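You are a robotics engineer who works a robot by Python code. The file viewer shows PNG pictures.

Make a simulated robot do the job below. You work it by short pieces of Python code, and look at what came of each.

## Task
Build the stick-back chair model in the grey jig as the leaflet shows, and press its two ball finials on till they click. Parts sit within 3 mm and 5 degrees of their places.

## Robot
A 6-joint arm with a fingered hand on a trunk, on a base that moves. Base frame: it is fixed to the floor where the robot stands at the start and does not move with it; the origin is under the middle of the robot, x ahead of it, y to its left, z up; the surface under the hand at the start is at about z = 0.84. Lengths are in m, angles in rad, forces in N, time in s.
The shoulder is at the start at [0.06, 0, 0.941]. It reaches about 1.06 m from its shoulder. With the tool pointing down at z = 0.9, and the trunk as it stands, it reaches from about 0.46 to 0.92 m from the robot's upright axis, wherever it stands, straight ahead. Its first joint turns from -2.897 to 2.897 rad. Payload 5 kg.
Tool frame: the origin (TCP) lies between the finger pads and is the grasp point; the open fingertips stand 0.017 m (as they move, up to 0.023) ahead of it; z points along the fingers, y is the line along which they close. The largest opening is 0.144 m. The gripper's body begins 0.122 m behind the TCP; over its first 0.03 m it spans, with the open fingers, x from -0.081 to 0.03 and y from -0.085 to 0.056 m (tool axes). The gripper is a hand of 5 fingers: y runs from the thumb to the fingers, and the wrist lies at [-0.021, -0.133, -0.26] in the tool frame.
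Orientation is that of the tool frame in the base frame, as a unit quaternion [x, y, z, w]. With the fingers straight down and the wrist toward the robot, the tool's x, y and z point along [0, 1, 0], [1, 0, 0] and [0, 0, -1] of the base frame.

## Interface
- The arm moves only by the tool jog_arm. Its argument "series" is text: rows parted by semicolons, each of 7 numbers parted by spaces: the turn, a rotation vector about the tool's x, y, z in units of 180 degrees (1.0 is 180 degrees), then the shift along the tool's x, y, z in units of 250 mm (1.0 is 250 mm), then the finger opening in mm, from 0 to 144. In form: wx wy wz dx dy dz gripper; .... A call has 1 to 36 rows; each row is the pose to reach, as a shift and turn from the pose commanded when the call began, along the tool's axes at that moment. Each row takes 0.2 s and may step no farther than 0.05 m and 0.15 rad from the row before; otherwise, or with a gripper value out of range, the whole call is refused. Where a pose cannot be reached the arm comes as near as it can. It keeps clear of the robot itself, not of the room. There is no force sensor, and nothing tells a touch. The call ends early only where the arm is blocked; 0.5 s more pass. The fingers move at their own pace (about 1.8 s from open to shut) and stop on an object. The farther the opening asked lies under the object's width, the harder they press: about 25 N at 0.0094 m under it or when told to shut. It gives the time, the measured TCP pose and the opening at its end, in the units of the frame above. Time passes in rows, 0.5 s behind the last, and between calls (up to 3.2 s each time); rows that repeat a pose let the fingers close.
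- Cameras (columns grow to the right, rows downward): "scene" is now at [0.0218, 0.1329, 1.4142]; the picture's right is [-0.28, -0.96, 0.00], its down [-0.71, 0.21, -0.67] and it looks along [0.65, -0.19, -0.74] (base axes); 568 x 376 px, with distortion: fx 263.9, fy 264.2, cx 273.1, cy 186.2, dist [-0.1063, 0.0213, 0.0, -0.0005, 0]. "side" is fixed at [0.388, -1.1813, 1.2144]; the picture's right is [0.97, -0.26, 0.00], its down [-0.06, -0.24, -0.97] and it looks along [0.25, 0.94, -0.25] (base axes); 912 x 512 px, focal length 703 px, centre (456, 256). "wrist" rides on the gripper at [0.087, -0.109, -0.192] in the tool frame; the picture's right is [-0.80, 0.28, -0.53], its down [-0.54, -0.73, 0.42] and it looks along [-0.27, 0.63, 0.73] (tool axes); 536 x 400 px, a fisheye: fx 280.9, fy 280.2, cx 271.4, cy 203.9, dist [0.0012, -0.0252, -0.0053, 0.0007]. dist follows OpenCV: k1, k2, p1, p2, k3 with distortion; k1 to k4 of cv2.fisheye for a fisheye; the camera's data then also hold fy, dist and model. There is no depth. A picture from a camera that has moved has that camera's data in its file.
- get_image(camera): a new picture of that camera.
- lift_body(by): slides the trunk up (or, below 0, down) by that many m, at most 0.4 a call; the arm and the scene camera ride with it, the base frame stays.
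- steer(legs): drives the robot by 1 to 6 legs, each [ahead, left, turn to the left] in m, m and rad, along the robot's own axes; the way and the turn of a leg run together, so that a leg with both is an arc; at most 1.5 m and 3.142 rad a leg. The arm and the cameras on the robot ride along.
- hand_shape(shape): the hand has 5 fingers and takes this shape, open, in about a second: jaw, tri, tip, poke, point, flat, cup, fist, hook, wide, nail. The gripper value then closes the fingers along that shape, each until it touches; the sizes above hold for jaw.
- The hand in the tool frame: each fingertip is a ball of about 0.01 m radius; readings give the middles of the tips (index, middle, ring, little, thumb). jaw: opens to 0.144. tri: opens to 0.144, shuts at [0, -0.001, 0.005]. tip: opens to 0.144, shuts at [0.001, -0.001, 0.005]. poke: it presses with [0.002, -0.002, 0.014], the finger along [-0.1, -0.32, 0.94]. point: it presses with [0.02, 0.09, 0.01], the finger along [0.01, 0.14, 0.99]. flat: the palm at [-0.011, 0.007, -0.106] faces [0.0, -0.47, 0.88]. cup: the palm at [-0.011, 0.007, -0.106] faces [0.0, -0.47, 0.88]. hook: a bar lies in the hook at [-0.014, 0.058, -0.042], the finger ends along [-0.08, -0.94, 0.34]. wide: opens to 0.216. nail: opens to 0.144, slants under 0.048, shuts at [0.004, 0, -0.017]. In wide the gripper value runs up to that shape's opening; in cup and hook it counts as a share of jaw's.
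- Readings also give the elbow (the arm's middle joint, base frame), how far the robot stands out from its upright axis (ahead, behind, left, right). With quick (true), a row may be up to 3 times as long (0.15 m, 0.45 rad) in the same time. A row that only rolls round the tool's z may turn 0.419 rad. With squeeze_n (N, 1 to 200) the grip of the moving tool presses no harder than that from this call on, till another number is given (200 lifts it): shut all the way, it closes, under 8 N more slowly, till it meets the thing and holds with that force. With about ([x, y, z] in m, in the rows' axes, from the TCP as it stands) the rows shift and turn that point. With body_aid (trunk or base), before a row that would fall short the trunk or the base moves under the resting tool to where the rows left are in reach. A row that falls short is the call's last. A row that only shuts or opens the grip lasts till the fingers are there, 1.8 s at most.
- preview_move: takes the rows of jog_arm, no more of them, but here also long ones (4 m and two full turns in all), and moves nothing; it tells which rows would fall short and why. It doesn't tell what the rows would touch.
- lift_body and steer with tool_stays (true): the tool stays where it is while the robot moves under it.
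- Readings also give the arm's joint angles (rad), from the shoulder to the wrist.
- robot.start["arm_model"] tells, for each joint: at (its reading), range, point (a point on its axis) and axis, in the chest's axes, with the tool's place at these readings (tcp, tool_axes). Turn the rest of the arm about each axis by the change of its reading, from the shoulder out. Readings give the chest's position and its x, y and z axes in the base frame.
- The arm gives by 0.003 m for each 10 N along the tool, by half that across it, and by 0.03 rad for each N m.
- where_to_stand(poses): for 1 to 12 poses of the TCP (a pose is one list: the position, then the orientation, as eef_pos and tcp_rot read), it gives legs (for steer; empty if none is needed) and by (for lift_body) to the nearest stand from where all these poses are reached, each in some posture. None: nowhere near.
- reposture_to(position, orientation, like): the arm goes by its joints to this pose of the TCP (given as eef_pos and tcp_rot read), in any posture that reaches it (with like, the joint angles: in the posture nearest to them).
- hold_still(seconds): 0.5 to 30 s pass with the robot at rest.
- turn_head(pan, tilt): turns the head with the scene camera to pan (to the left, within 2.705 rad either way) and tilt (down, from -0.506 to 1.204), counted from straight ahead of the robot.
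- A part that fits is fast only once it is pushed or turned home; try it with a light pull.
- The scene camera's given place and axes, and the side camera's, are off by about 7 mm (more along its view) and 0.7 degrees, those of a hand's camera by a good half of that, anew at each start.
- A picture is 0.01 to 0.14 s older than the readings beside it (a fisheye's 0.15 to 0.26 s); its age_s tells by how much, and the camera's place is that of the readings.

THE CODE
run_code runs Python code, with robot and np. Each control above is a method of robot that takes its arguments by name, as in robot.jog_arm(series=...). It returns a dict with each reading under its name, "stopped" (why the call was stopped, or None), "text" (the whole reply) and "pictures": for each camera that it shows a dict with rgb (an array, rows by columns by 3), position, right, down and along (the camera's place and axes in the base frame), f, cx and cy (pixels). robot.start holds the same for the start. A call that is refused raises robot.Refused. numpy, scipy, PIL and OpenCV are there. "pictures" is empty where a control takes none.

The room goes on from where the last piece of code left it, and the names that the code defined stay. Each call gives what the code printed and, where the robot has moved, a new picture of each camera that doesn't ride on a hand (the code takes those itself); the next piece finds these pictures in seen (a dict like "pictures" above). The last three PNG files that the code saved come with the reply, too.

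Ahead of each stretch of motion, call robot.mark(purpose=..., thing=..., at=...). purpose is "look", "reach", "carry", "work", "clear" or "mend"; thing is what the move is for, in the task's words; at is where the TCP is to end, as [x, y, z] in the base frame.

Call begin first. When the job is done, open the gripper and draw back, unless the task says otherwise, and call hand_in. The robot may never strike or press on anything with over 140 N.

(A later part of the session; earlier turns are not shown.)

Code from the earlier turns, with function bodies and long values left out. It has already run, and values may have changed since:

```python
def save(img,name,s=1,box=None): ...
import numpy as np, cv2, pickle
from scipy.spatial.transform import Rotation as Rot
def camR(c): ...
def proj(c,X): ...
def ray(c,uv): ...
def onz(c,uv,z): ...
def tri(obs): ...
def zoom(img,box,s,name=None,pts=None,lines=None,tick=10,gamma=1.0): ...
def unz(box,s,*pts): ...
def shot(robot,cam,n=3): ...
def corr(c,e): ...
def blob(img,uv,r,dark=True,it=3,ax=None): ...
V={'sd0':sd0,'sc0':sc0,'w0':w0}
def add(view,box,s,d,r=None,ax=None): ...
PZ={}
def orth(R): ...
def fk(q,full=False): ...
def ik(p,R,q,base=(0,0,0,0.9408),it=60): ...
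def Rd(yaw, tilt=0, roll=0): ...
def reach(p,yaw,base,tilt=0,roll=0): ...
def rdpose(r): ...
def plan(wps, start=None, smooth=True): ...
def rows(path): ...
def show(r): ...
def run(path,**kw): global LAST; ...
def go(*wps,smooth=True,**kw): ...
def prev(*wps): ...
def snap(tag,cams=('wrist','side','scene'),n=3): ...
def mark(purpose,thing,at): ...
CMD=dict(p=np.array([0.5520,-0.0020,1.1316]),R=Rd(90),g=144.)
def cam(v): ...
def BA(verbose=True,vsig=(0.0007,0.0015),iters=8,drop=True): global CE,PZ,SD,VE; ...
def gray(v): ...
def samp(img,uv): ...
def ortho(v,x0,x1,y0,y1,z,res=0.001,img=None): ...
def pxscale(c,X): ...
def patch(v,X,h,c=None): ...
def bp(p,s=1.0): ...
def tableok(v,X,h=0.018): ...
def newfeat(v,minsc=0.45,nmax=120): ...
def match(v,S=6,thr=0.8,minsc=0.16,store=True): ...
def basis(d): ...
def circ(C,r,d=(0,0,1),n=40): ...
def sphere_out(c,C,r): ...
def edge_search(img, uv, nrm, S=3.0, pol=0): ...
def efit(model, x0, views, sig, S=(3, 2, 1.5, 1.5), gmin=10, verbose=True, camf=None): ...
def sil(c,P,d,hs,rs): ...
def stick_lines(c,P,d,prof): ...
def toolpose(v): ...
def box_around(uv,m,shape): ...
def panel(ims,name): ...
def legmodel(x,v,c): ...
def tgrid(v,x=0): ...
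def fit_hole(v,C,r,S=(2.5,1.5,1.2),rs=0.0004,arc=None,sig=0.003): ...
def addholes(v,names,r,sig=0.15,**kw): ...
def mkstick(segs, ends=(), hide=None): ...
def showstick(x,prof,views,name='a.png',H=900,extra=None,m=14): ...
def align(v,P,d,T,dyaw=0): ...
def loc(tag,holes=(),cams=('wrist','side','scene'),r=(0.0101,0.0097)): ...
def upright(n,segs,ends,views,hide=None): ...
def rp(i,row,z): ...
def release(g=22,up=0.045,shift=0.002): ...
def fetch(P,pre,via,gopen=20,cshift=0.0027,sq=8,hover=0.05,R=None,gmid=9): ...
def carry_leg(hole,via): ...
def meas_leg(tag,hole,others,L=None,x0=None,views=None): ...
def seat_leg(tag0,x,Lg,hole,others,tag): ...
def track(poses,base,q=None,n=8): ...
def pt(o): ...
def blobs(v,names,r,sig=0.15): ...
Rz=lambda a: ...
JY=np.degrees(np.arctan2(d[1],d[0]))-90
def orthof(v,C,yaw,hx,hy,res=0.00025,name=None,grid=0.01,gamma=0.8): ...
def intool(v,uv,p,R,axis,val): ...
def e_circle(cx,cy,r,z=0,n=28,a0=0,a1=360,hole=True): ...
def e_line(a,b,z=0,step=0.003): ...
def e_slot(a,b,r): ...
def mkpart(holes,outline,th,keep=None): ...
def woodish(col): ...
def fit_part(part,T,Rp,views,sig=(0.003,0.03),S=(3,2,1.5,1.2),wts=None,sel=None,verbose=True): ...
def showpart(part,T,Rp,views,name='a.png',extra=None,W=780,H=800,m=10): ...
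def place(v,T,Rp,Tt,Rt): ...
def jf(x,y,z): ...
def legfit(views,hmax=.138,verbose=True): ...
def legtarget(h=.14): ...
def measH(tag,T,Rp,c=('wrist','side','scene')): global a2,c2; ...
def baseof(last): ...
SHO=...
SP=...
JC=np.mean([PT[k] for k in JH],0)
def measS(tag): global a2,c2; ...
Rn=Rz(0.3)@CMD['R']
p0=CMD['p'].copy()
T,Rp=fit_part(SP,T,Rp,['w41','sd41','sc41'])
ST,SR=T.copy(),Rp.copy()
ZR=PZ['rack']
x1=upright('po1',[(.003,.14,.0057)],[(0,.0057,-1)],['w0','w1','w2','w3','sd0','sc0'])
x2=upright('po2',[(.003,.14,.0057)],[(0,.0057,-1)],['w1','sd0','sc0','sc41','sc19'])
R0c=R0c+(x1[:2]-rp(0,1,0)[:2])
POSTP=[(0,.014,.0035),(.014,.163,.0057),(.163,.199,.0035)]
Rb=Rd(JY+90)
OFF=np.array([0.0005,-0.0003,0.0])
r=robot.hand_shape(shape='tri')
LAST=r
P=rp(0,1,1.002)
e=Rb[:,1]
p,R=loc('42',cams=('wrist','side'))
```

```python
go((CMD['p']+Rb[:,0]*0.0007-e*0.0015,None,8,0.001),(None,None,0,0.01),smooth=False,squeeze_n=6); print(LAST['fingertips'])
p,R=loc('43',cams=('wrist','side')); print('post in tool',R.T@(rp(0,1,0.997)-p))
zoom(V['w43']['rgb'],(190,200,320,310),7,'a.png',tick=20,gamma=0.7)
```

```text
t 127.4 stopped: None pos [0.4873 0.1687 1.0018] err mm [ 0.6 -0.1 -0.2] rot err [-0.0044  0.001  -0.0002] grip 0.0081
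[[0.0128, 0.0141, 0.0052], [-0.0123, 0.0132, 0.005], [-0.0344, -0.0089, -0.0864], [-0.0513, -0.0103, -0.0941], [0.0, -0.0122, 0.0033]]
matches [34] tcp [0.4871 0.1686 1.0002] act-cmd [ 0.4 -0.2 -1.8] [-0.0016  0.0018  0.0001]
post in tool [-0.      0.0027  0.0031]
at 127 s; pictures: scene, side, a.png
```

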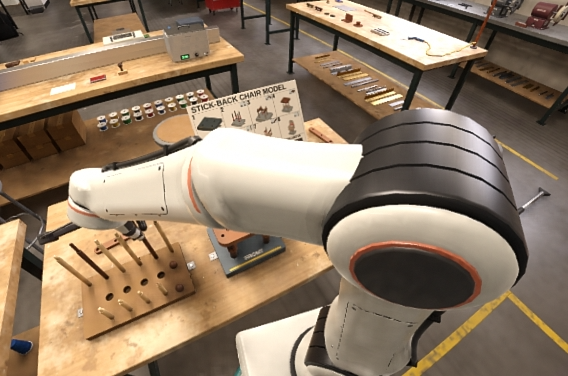

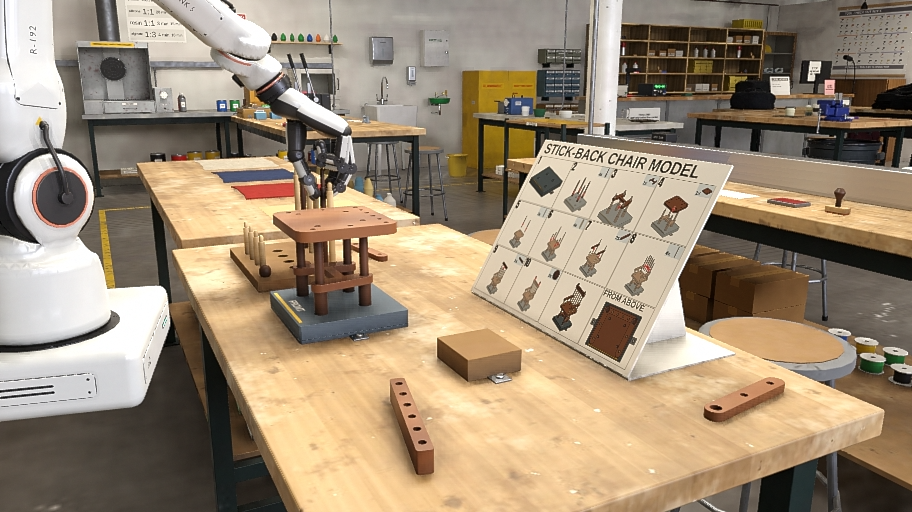

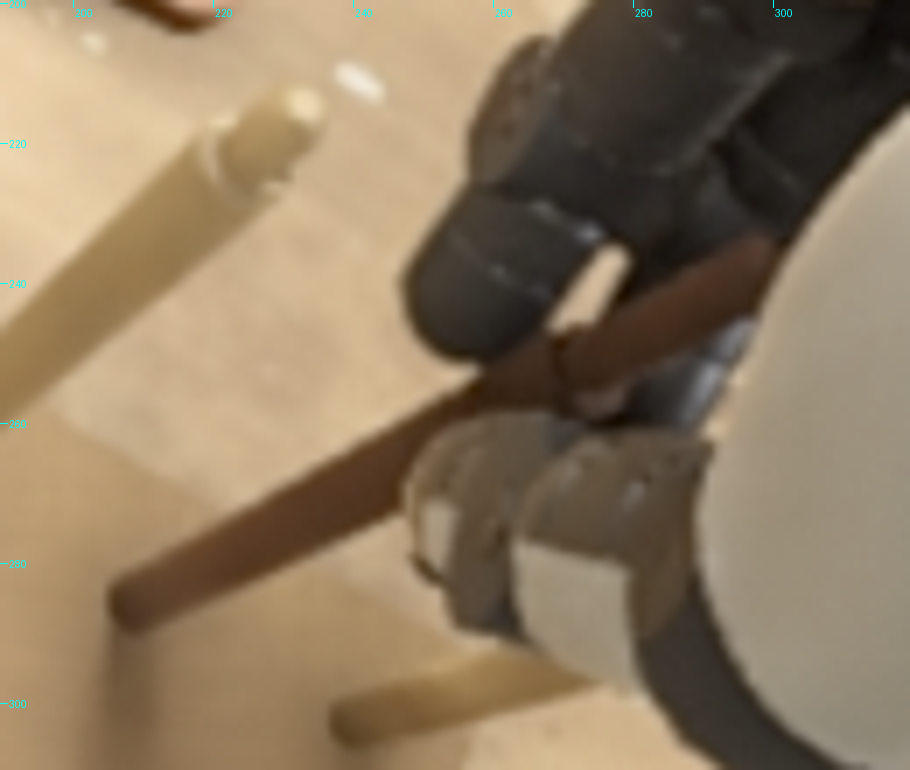

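```python
go((None,None,0,0.01,3),smooth=False,squeeze_n=8); print(LAST['fingertips'])
snap('44',('wrist',))
zoom(V['w44']['rgb'],(190,200,320,310),7,'a.png',tick=20,gamma=0.7)
```

```text
t 128.2 stopped: None pos [0.4873 0.1687 1.0018] err mm [ 0.6 -0.1 -0.2] rot err [-0.0044  0.001  -0.0002] grip 0.0065
[[0.0137, 0.0125, 0.0049], [-0.0121, 0.0112, 0.0041], [-0.0361, -0.0078, -0.0937], [-0.0532, -0.0064, -0.1003], [0.0002, -0.01, 0.0022]]
at 128 s; pictures: scene, side, a.png
```

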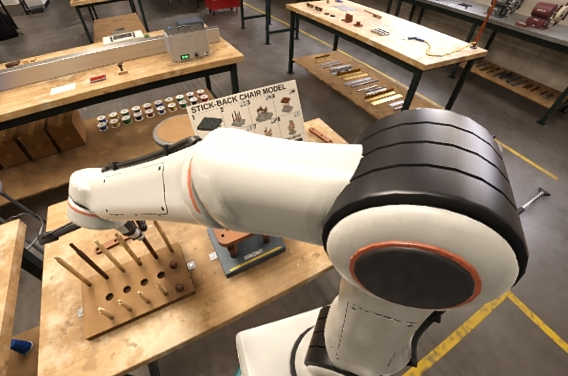

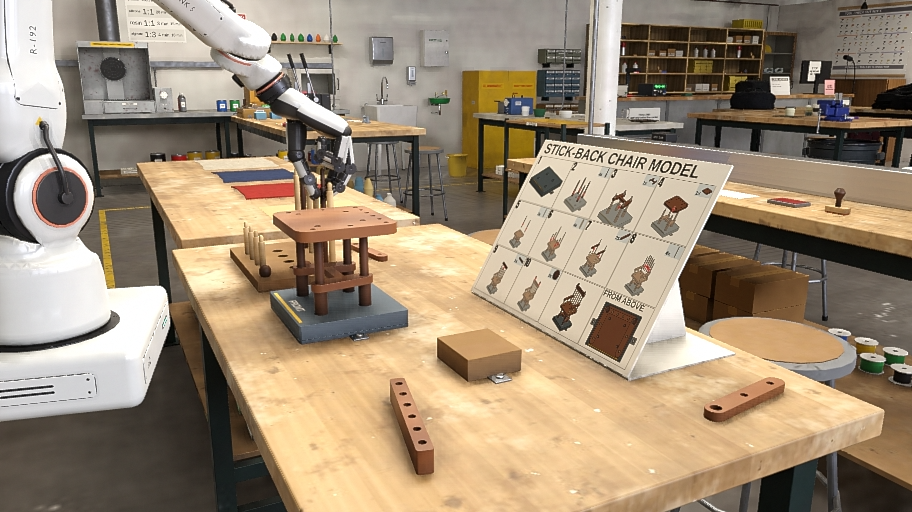

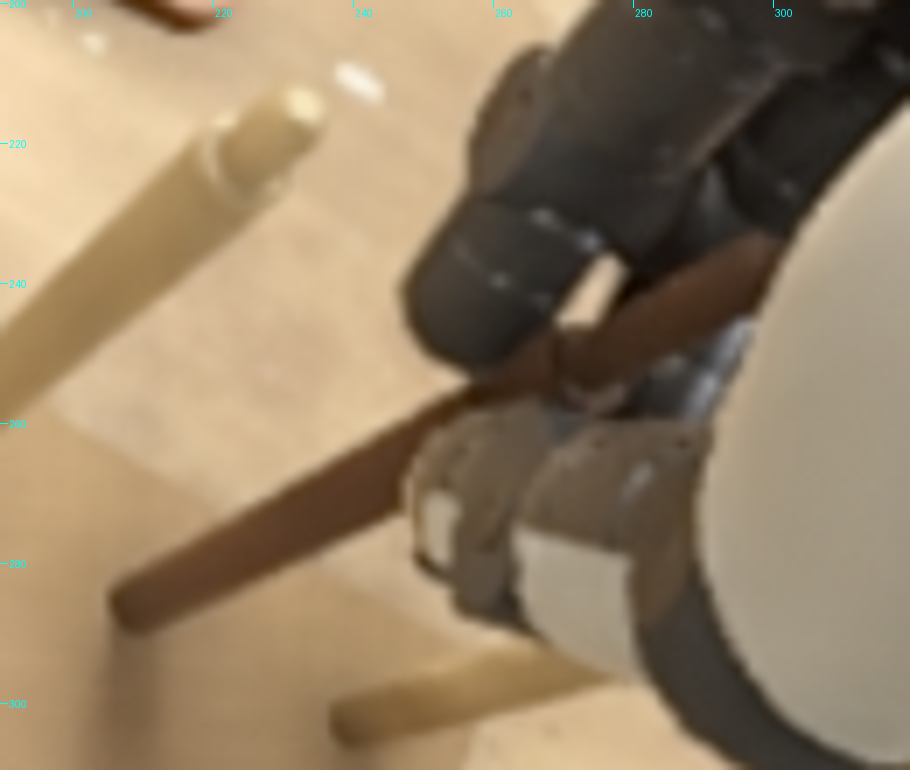

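```python
def sh(x,y,dz=0): return ST+SR@[x,y,dz]
mark('carry','first post',sh(.063,-.07,.143))
go((CMD['p']+[0,0,0.02],None,None,0.007),(CMD['p']+[0,0,0.04],None,None,0.02),smooth=False); print(LAST['fingertips'])
snap('45',('wrist','side'))
zoom(V['w45']['rgb'],(180,200,320,320),7,'a.png',tick=20,gamma=0.7)
```

```text
t 129.5 stopped: None pos [0.4861 0.1697 1.0427] err mm [-0.6  0.9  0.7] rot err [-0.0044  0.001  -0.0002] grip 0.006
[[0.0137, 0.0125, 0.0049], [-0.0121, 0.0112, 0.0041], [-0.0353, -0.0075, -0.0933], [-0.0532, -0.0064, -0.1003], [0.0002, -0.01, 0.0022]]
at 129 s; pictures: scene, side, a.png
```

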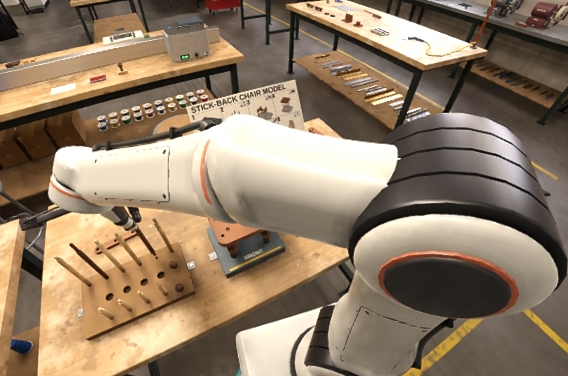

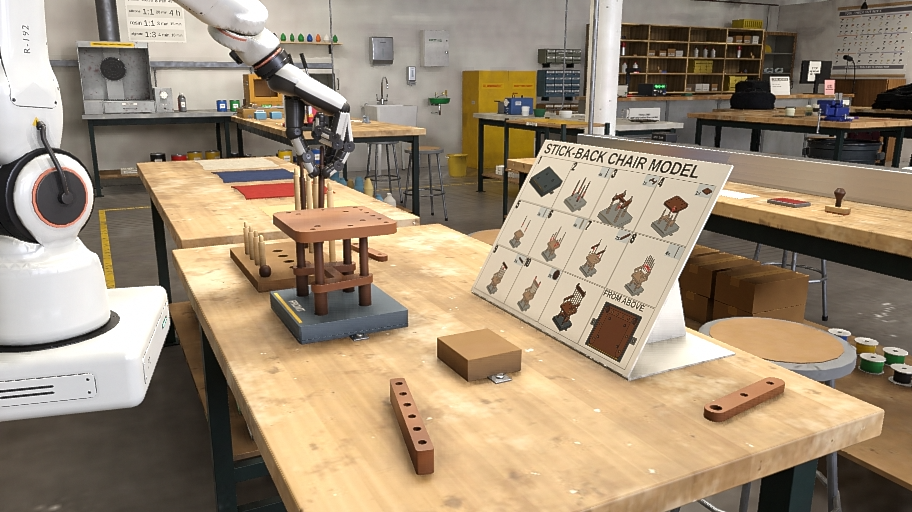

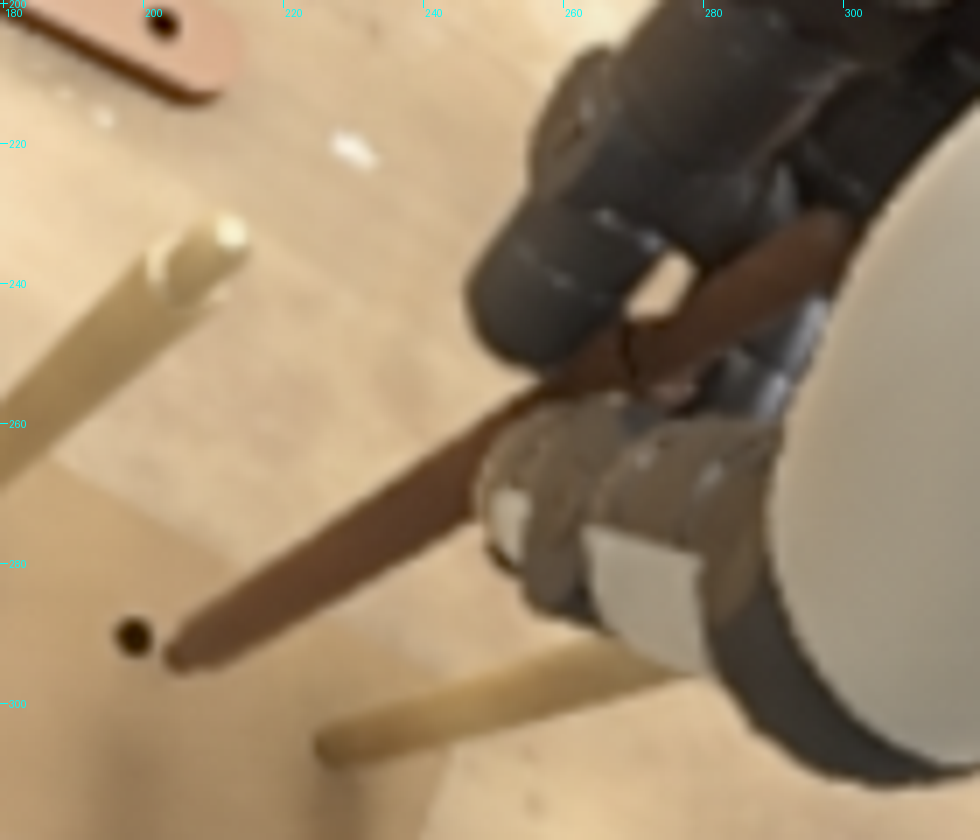

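```python
def seatfit(tag,views=None):
    global ST,SR
    ST,SR=fit_part(SP2,ST,SR,views or ['w'+tag,'sd'+tag,'sc'+tag],sig=(0.001,0.001,0.0005,0.003,0.003,0.008),S=(2,1.5,1.2))
def mkseat(free):
    return mkpart([e_circle(x,y,r,n=16) for x,y,r in SHO if (x,y) in free or r>.0045],[e_line((.081,-.06),(.081,.06)),e_line((.055,.086),(-.05,.086)),e_line((-.075,.06),(-.075,-.06)),e_line((-.05,-.086),(.055,-.086))],.016)
FREE=[(x,y) for x,y,r in SHO if r<.0045]
def meas_stick(tag,hole,prof,L,known=False,hv=0.0,views=None,hidew=None,slopes=None,rc=0.0057):
    global SP2
    p,R=loc(tag); SP2=mkseat([h for h in FREE if h!=hole]); seatfit(tag); H=sh(*hole)
    vs=views or ['w'+tag,'sd'+tag,'sc'+tag]; top_h=L-0.018
    hide={'w'+tag:[(hidew or L-0.05,.3)],'sc'+tag:[(L-0.05,.3)]}
    m=mkstick([(.003,.012,.0035),(.016,top_h,rc)],[] if known else [(0.0003,.0028,-1),(.014,rc,-1)],hide=hide)
    best=None; top=p+R@[0,.0037,.005]; z=p[2]-L
    for s in (slopes or [(a,b) for a in(-.04,-.02,0,.02,.04) for b in(-.04,-.02,0,.02,.04)]):
        s=np.array(s); x=efit(m,[*(top[:2]-s*(top[2]-z)),z,*s,0],vs,[.005,.005,.0001 if known else .002,.05,.05,.0002],S=(3,2,1.5),verbose=False)
        sc=sum((np.abs(((proj(cam(v),m(x,v,cam(v))[0])-EF[v][0])*EF[v][1]).sum(1))[EF[v][2]]<0.5).sum() for v in vs)
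        if best is None or sc>best[0]: best=(sc,x)
    x=efit(m,best[1],vs,[.005,.005,.0001 if known else .002,.05,.05,.0002],S=(1.5,))
    d=np.r_[x[3:5],1]; print('inliers',best[0],'tip - hole',np.round((x[:3]-H)*1000,2),'len %.4f'%(p[2]-x[2]),'at pads',R.T@(x[:3]+d*(p[2]-.005-x[2])-p))
    showstick(x,prof,vs,extra=[circ(H,.0042)],H=760); return x,p[2]-x[2],H
hole=(.063,-.07); h=sh(*hole,.167)-e*0.0037+OFF
p0=CMD['p'].copy()
wps=[(np.r_[p0[:2],1.19],None,None,0.035),(np.r_[p0[:2]*0.8+h[:2]*0.2,1.205],None,None,0.035),(np.r_[h[:2],1.195],None,None,0.035),(h,None,None,0.008)]
go(*wps)
x,Ls,H=meas_stick('46',hole,POSTP,0.155)
```

```text
t 134.0 stopped: None pos [ 0.5555 -0.1518  1.1687] err mm [0.3 0.2 0.5] rot err [-0.0031  0.0025 -0.0002] grip 0.0068
matches [95, 97] tcp [ 0.5548 -0.1521  1.1688] act-cmd [-0.4 -0.1  0.6] [-0.0012  0.0011  0.0008]
part at [ 0.4814 -0.0955  1.0017] yaw 11.98 up [0.0041 0.0013] sd [0.03 0.04 0.04 0.58 0.63 0.53] [313, 292, 389] med 0.19
fit [ 0.5518 -0.1563  1.0137  0.0532  0.0324 -0.    ] sd [0.07 0.08 0.14 0.98 1.16 0.03] n [116, 150, 118] med px 0.15
inliers 339 tip - hole [-5.77 -5.39 12.22] len 0.1551 at pads [-0.0004  0.005   0.005 ]
at 134 s; pictures: scene, side, a.png
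```

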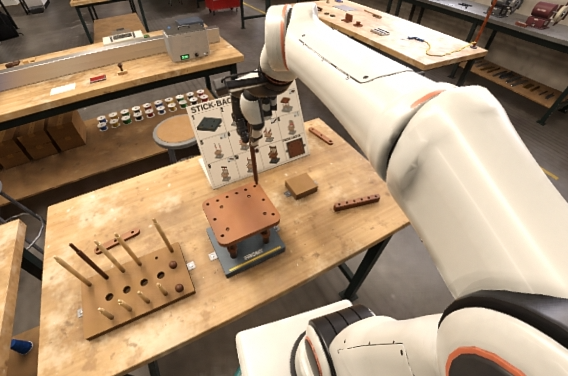

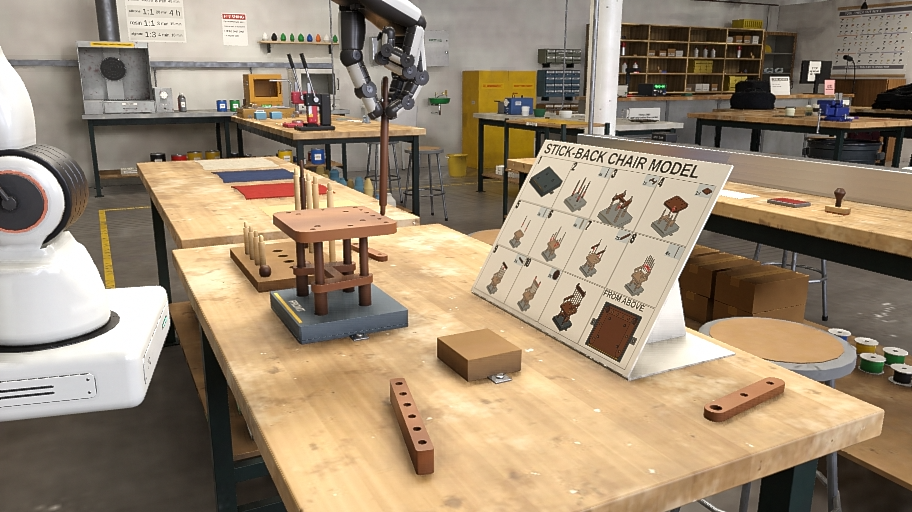

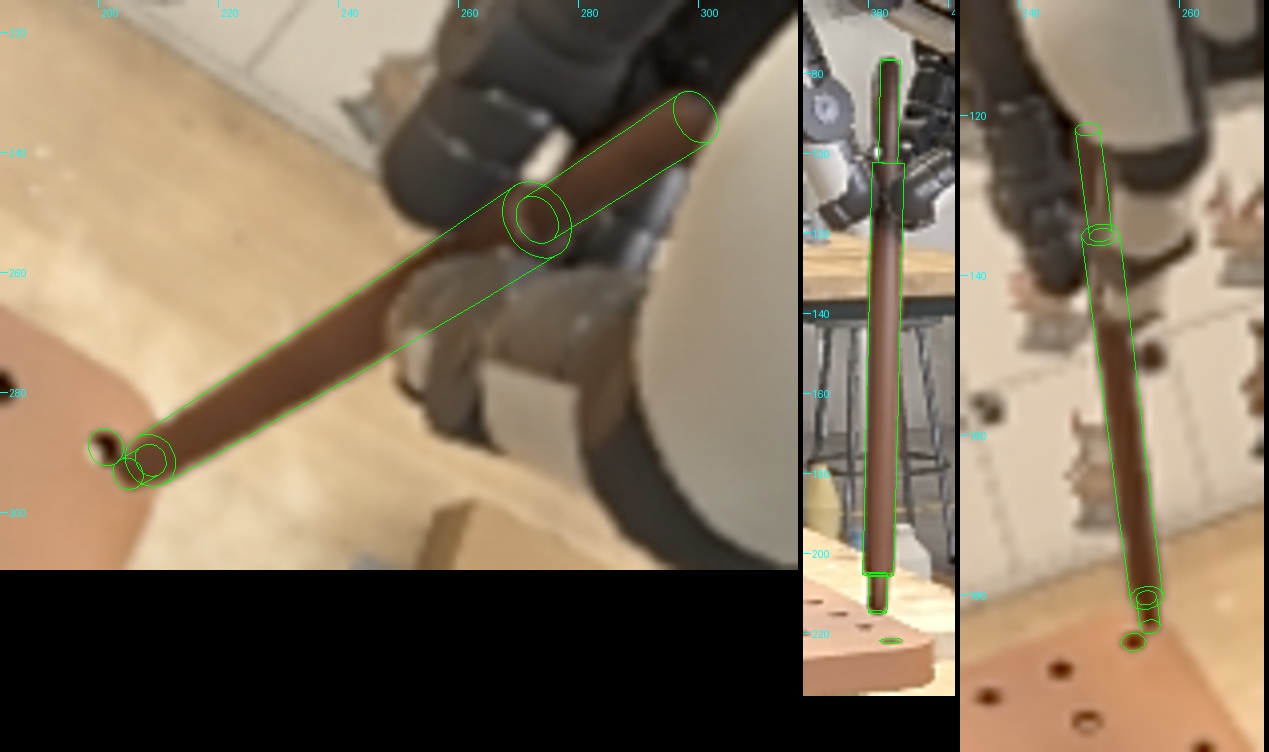

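```python
TAG=[46]
def nt():
    TAG[0]+=1; return str(TAG[0])
def seat_stick(x,Ls,hole,prof,depth=0.014,tol=0.0009,**kw):
    H=sh(*hole); pn,Rn=align('w%d'%TAG[0],x[:3],np.r_[x[3:5],1],H+[0,0,0.0025])
    go((pn,Rn,None,0.004),smooth=False)
    for k in range(3):
        x,_,H=meas_stick(nt(),hole,prof,Ls,known=True,slopes=[(0,0),(.02,0),(-.02,0),(0,.02),(0,-.02)],**kw); er=x[:3]-H; a=np.hypot(*er[:2])
        if a<tol and np.hypot(*x[3:5])<0.02:
            q=CMD['p']+[-er[0]*.4,-er[1]*.4,-er[2]]
            go((q+[0,0,-0.003],None,None,0.003),(q+[0,0,-depth-0.0005],None,None,0.004),smooth=False); print('inserted'); return True,x
        if k==2 or a>0.008: break
        pn,Rn=align('w%d'%TAG[0],x[:3],np.r_[x[3:5],1],H+[0,0,0.0022]); f=0.65 if a<0.0025 else 0.85
        go((CMD['p']+(pn-CMD['p'])*f,CMD['R']@Rot.from_rotvec(Rot.from_matrix(CMD['R'].T@Rn).as_rotvec()*f).as_matrix(),None,0.004),smooth=False)
    return False,x
def check_in(hole,prof,Ls,**kw):
    tag=nt(); p,R=loc(tag); seatfit(tag); H=sh(*hole); vs=kw.get('views') or ['w'+tag,'sd'+tag,'sc'+tag]
    m=mkstick([(.016,Ls-.018,.0057)],[],hide={'w'+tag:[(Ls-0.05,.3)],'sc'+tag:[(Ls-0.05,.3)]})
    x=efit(m,[*H[:2],H[2]-.014,0,0,0],vs,[.003,.003,.0001,.03,.03,.0002],S=(3,2,1.5))
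    print('foot - hole',np.round((x[:2]+x[3:5]*.014-H[:2])*1000,2),'tip depth by hand %.1f'%((H[2]-p[2]+Ls)*1000))
    showstick(x,prof,vs,'b.png',H=760); return x
ok,x=seat_stick(x,Ls,hole,POSTP)
if ok: x=check_in(hole,POSTP,Ls)
```

```text
t 135.1 stopped: None pos [ 0.552  -0.1514  1.1613] err mm [-0.7  0.2  2.9] rot err [-0.0068 -0.0011 -0.0017] grip 0.0068
matches [86, 100] tcp [ 0.5509 -0.1516  1.1597] act-cmd [-1.8  0.   1.3] [-0.0037 -0.0019  0.0009]
part at [ 0.4813 -0.0955  1.0012] yaw 11.95 up [0.004  0.0011] sd [0.03 0.04 0.04 0.57 0.63 0.54] [303, 290, 390] med 0.19
fit [ 0.5567 -0.1513  1.0046 -0.0053  0.0041 -0.    ] sd [0.09 0.08 0.1  1.08 1.24 0.03] n [100, 132, 100] med px 0.13
inliers 297 tip - hole [-0.71 -0.29  3.59] len 0.1552 at pads [-0.0002  0.0047  0.0053]
t 136.7 stopped: None pos [ 0.5521 -0.1523  1.143 ] err mm [-0.9 -0.8  2.6] rot err [-0.0068 -0.0011 -0.0017] grip 0.0062
inserted
matches [84, 97] tcp [ 0.5506 -0.1508  1.1418] act-cmd [-2.5  0.7  1.4] [-0.0038 -0.0025  0.0003]
part at [ 0.481  -0.0955  1.0005] yaw 11.99 up [0.005  0.0015] sd [0.03 0.04 0.04 0.59 0.65 0.56] [305, 279, 389] med 0.21
fit [ 0.5571 -0.1508  0.9862 -0.008   0.0055 -0.0001] sd [0.1  0.09 0.1  1.32 1.37 0.03] n [90, 122, 90] med px 0.12
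foot - hole [-0.21  0.15] tip depth by hand 13.5
at 137 s; pictures: scene, side, a.png, b.png
```

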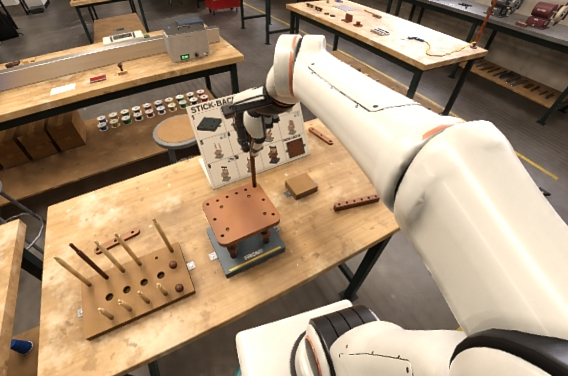

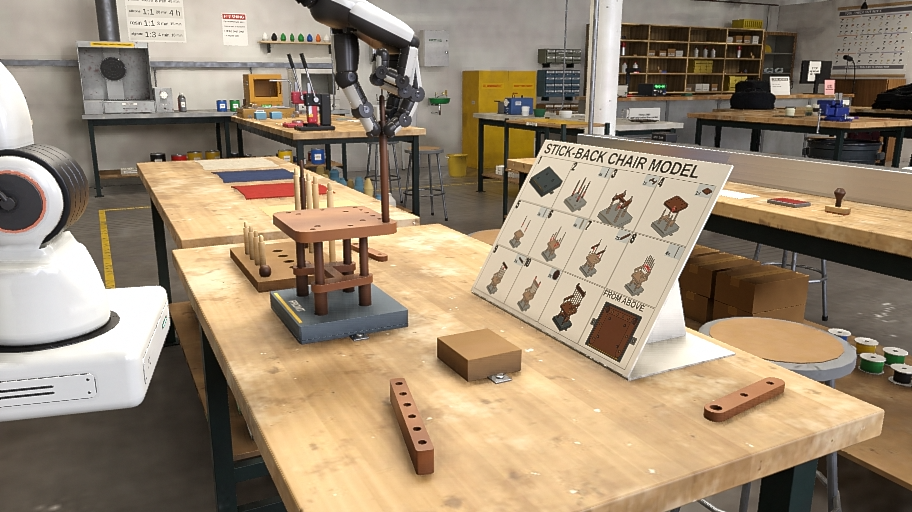

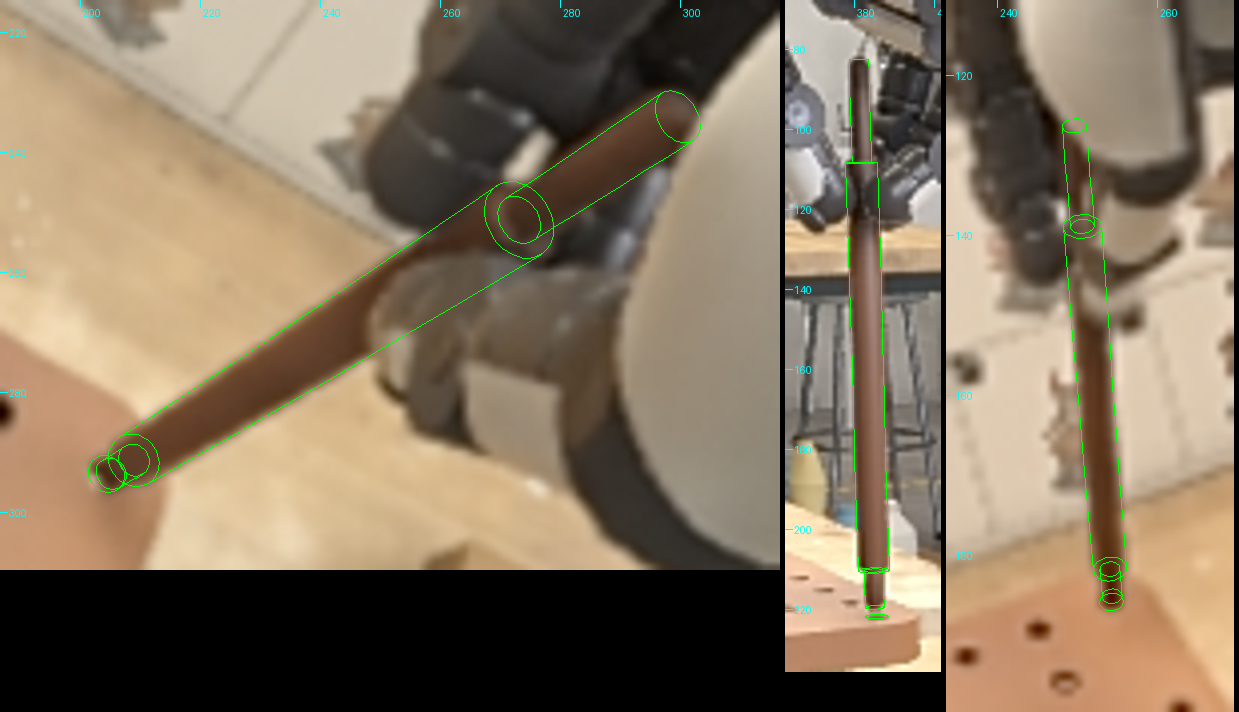

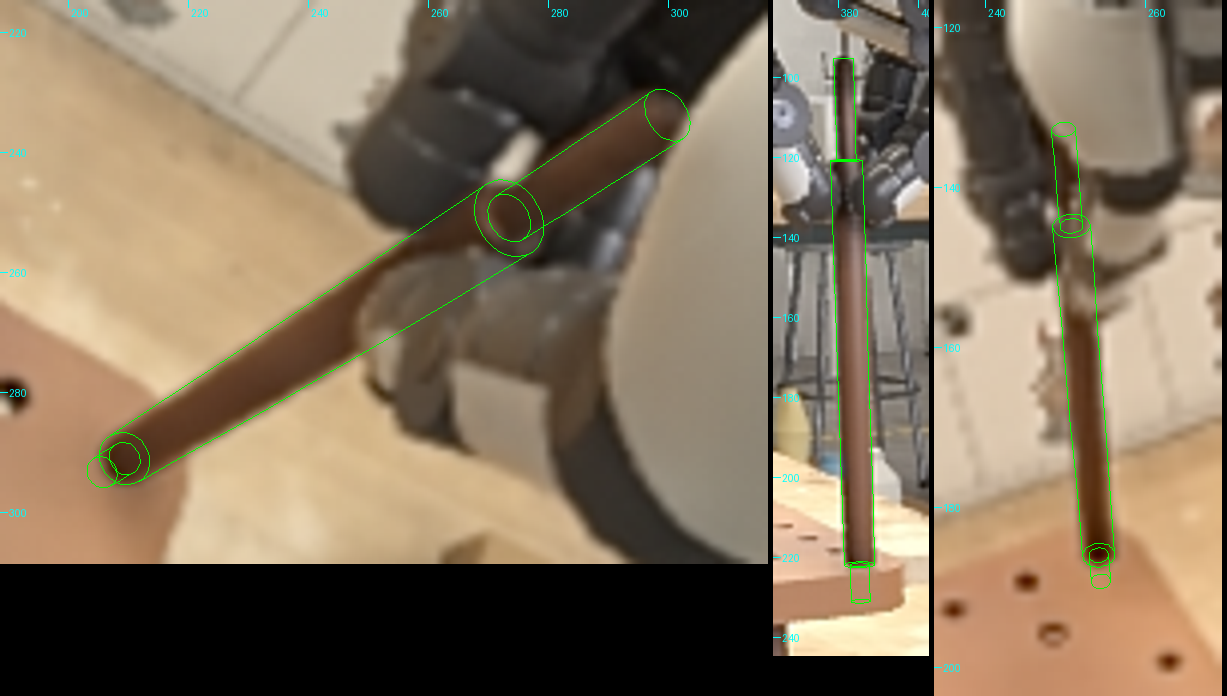

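```python
def fetch2(P,via,R,gopen=22,cshift=0.004,hover=0.065):
    e=R[:,1]; g=P+OFF-e*0.002
    go(*via,(g+[0,0,hover+0.02],R,gopen,0.04),(g+[0,0,0.035],R,gopen,0.018),(g,R,gopen,0.012))
    p,Ra=loc(nt(),cams=('wrist',)); t=Ra.T@(P-p); print('stick in tool',t)
    go((CMD['p']+R[:,0]*t[0]*0.8+e*(t[1]-cshift)*0.8,None,8,0.0012),(None,None,0,0.01,2),smooth=False,squeeze_n=8); print(LAST['fingertips'])
    tp=np.array(LAST['fingertips']); gap=(tp[0,1]+tp[1,1])/2-tp[4,1]; print('gap',gap)
    if gap>0.0238: go((None,None,0,0.01,2),smooth=False); print(LAST['fingertips'])
mark('clear','first post',CMD['p']+[0,0,0.065])
go(*release(up=0.068))
mark('reach','second post',rp(3,1,1.002))
fetch2(rp(3,1,1.002),[(CMD['p']+[-0.02,0.08,0],Rb,22,0.04)],Rb)
snap(nt(),('wrist','side'))
panel([zoom(V['w%d'%TAG[0]]['rgb'],(190,200,320,310),6,tick=20,gamma=0.7),zoom(V['sd%d'%TAG[0]]['rgb'],(350,80,420,240),5)],'a.png')
```

```text
t 139.7 stopped: None pos [ 0.555  -0.1516  1.2106] err mm [ 0.  -0.5  2.1] rot err [-0.0068 -0.0011 -0.0017] grip 0.0236
t 144.8 stopped: None pos [0.4613 0.3095 1.0016] err mm [ 2.  -0.  -0.4] rot err [-0.0028 -0.0003 -0.0002] grip 0.0236
matches [21] tcp [0.4613 0.3101 1.0001] act-cmd [ 1.9  0.5 -1.9] [-0.0021 -0.     -0.0013]
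stick in tool [ 0.0003 -0.0004 -0.0019]
t 147.1 stopped: None pos [0.4576 0.3096 1.0005] err mm [ 1.8  0.6 -1.5] rot err [-0.0025 -0.0031 -0.0002] grip 0.0045
[[0.0117, 0.0095, 0.0051], [-0.0119, 0.0087, 0.0051], [-0.0349, -0.0097, -0.0885], [-0.0504, -0.01, -0.0962], [0.0001, -0.0116, 0.0035]]
gap 0.0207
at 147 s; pictures: scene, side, a.png
```

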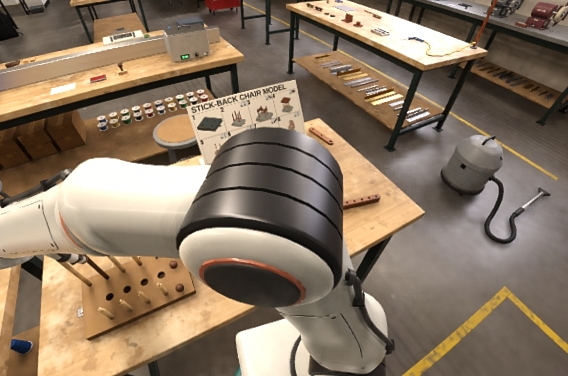

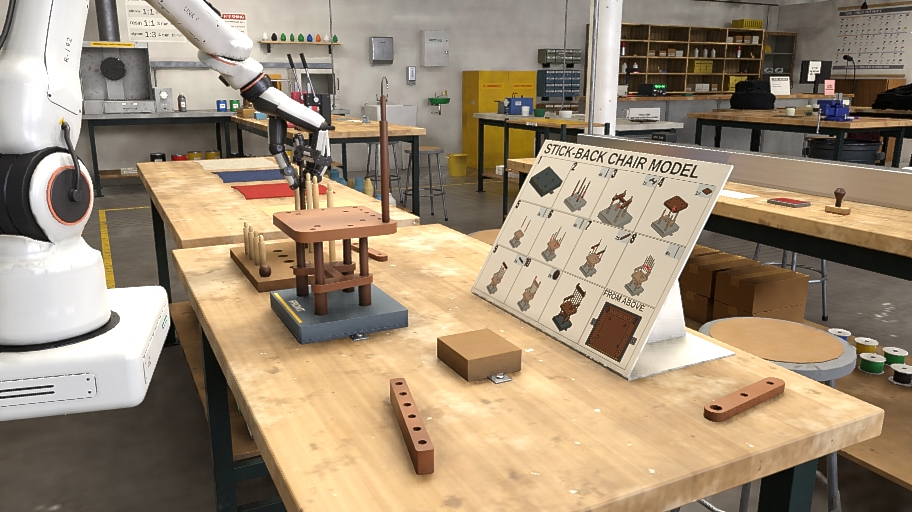

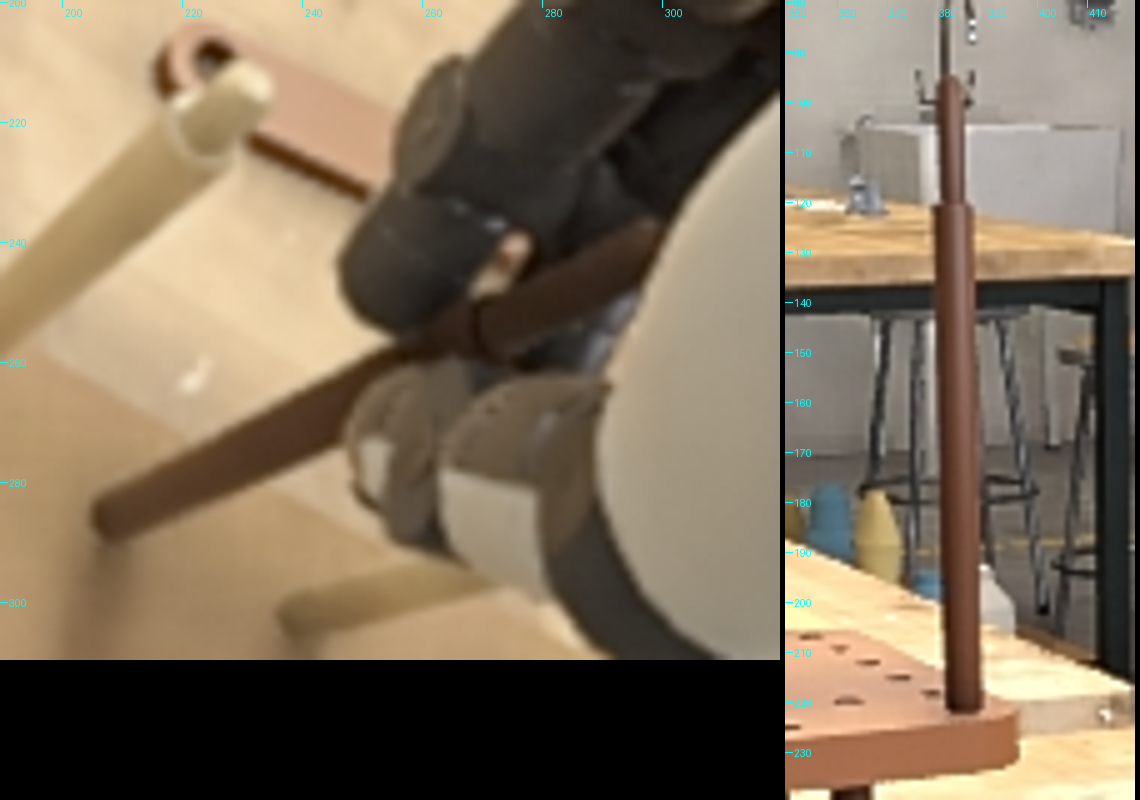

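```python
FREE.remove((.063,-.07))
def carry_long(hole,thing,L=0.155,side=None):
    e=CMD['R'][:,1]; h=sh(*hole,L+.011)-e*0.0037+OFF; p0=CMD['p'].copy()
    mark('carry',thing,sh(*hole,L-.014))
    go((p0+[0,0,0.02],None,None,0.007),(np.r_[p0[:2],1.185],None,None,0.035),(np.r_[p0[:2]*0.8+h[:2]*0.2,1.205],None,None,0.035),(np.r_[h[:2],1.195],None,None,0.035),(h,None,None,0.008))
hole=(.063,.07); carry_long(hole,'second post')
x,Ls,H=meas_stick(nt(),hole,POSTP,0.155)
```

```text
t 152.1 stopped: None pos [ 0.5261 -0.0142  1.1684] err mm [0.3 0.5 2.3] rot err [-0.0028 -0.0003 -0.0002] grip 0.0016
matches [79, 92] tcp [ 0.5254 -0.0136  1.1683] act-cmd [-0.4  1.1  2.2] [-0.0023 -0.0013 -0.0018]
part at [ 0.4813 -0.0954  1.0004] yaw 11.97 up [ 0.0031 -0.0007] sd [0.04 0.03 0.04 0.53 0.61 0.6 ] [324, 330, 379] med 0.21
fit [ 0.5259 -0.0161  1.0113  0.0122  0.0223 -0.0001] sd [0.08 0.08 0.14 1.04 1.21 0.03] n [117, 150, 117] med px 0.11
inliers 353 tip - hole [-2.52 -2.23 10.97] len 0.1571 at pads [0.0004 0.0025 0.005 ]
at 152 s; pictures: scene, side, a.png
```

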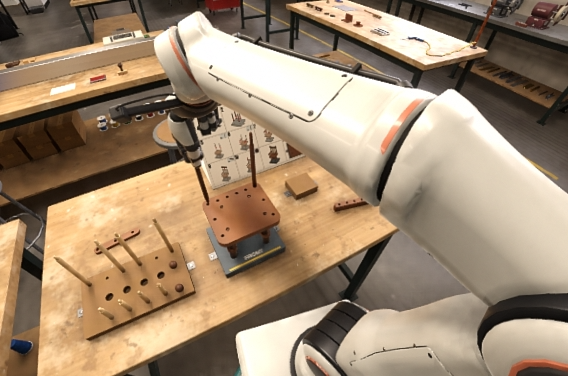

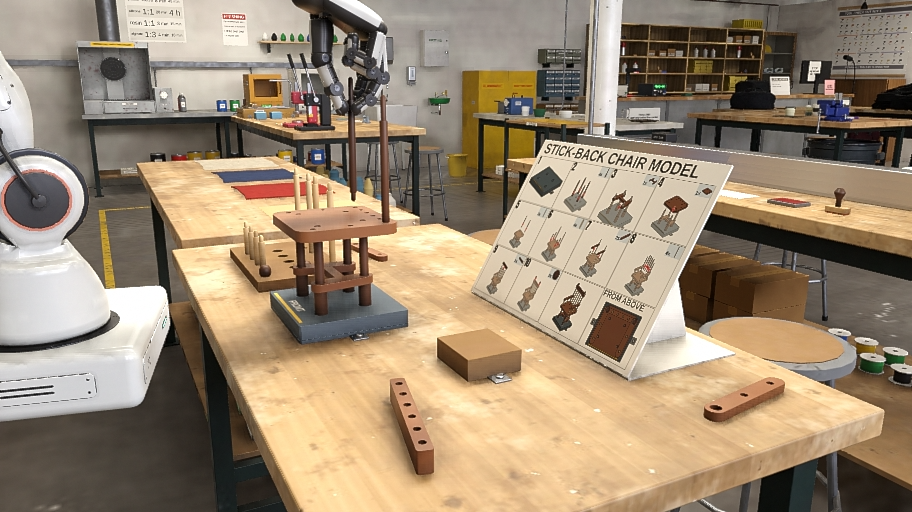

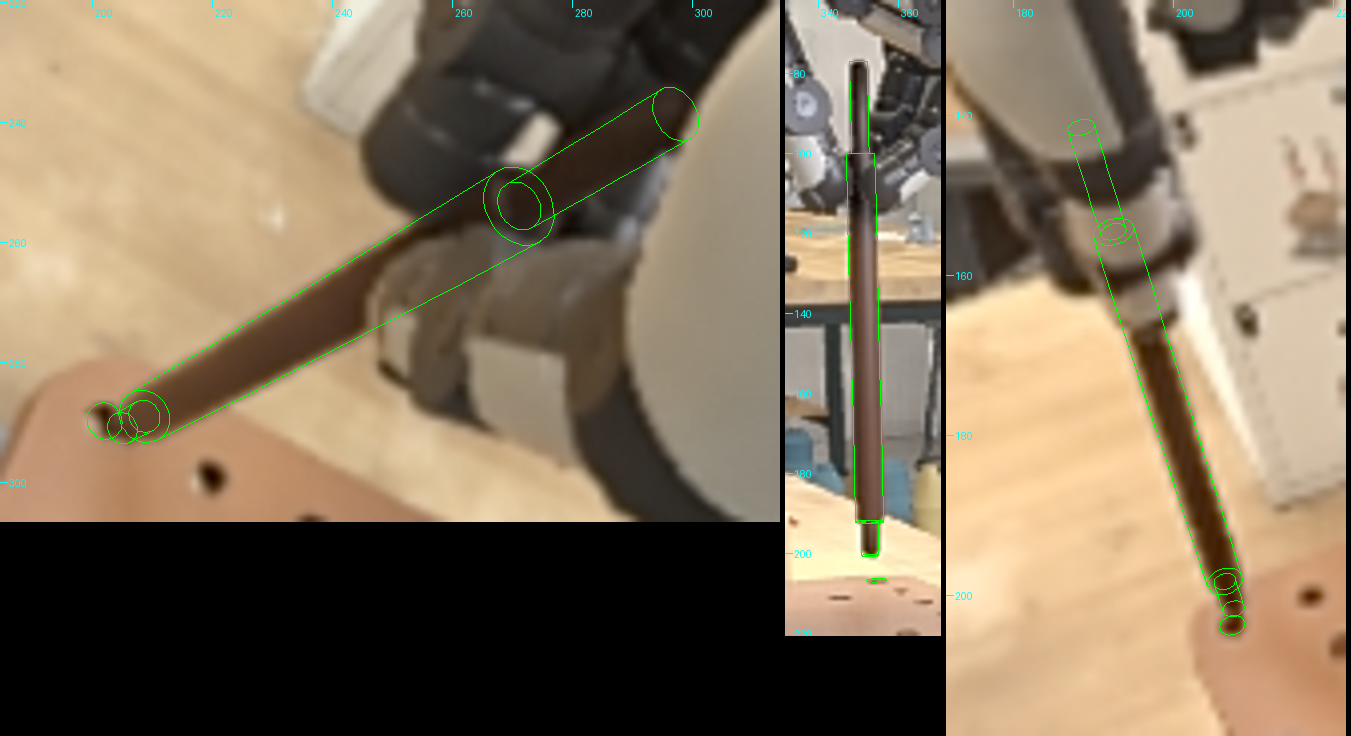

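```python
ok,x=seat_stick(x,Ls,hole,POSTP)
if ok: x=check_in(hole,POSTP,Ls)
```

```text
t 153.1 stopped: None pos [ 0.5257 -0.0166  1.1587] err mm [-0.7 -0.6  1.1] rot err [-0.0042  0.0027 -0.0002] grip 0.0016
matches [80, 94] tcp [ 0.5254 -0.0158  1.1591] act-cmd [-1.   0.2  1.4] [-0.0013  0.0046 -0.0013]
part at [ 0.4813 -0.0955  1.0005] yaw 11.99 up [ 0.0033 -0.0006] sd [0.04 0.03 0.04 0.53 0.62 0.59] [320, 324, 379] med 0.22
fit [ 0.5269 -0.0149  1.002   0.0082  0.0003 -0.0001] sd [0.09 0.09 0.1  1.1  1.23 0.03] n [102, 134, 102] med px 0.09
inliers 329 tip - hole [-1.42 -0.96  1.64] len 0.1571 at pads [0.0002 0.0029 0.005 ]
t 153.4 stopped: None pos [ 0.5258 -0.015   1.1592] err mm [-0.7  0.4  1.2] rot err [-0.0051  0.0008 -0.0003] grip 0.0016
matches [77, 94] tcp [ 0.5245 -0.0155  1.1576] act-cmd [-2.  -0.1 -0.4] [-0.0029  0.0045 -0.0022]
part at [ 0.4808 -0.0952  1.0006] yaw 11.99 up [ 0.0045 -0.001 ] sd [0.04 0.03 0.04 0.56 0.64 0.6 ] [320, 313, 378] med 0.21
fit [ 0.5278 -0.0149  1.0005  0.0019  0.001  -0.0001] sd [0.09 0.09 0.1  1.15 1.3  0.03] n [102, 134, 102] med px 0.20
inliers 327 tip - hole [-0.09 -1.29  0.13] len 0.1570 at pads [-0.0001  0.0035  0.0051]
t 154.6 stopped: None pos [ 0.5262 -0.015   1.1611] err mm [-0.2 -0.4  1.8] rot err [-0.0058  0.0021 -0.0003] grip 0.0016
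matches [77, 92] tcp [ 0.5254 -0.014   1.1593] act-cmd [-1.   0.7 -0. ] [-0.0052  0.0024 -0.0015]
part at [ 0.4812 -0.0955  1.0005] yaw 12.00 up [ 0.0036 -0.001 ] sd [0.04 0.03 0.04 0.54 0.63 0.59] [317, 322, 380] med 0.21
fit [ 0.5283 -0.0135  1.0022 -0.0017  0.0029 -0.0001] sd [0.09 0.08 0.1  1.13 1.22 0.03] n [102, 133, 102] med px 0.09
inliers 328 tip - hole [0.08 0.5  1.86] len 0.1571 at pads [0.0003 0.0027 0.0051]
t 155.8 stopped: None pos [ 0.5261 -0.0161  1.1435] err mm [-0.2 -1.3  0.5] rot err [-0.0055 -0.0008 -0.0003] grip 0.0016
inserted
matches [77, 93] tcp [ 0.5258 -0.0145  1.144 ] act-cmd [-0.5  0.3  1. ] [-0.0054  0.0017 -0.0009]
part at [ 0.4811 -0.0954  1.0006] yaw 12.01 up [ 0.004  -0.0009] sd [0.04 0.03 0.04 0.54 0.63 0.6 ] [309, 324, 380] med 0.21
fit [ 0.5283 -0.014   0.9865 -0.0013  0.0042 -0.0001] sd [0.11 0.1  0.1  1.3  1.37 0.03] n [92, 123, 92] med px 0.13
foot - hole [ 0.12 -0.15] tip depth by hand 13.5
at 156 s; pictures: scene, side, a.png, b.png
```

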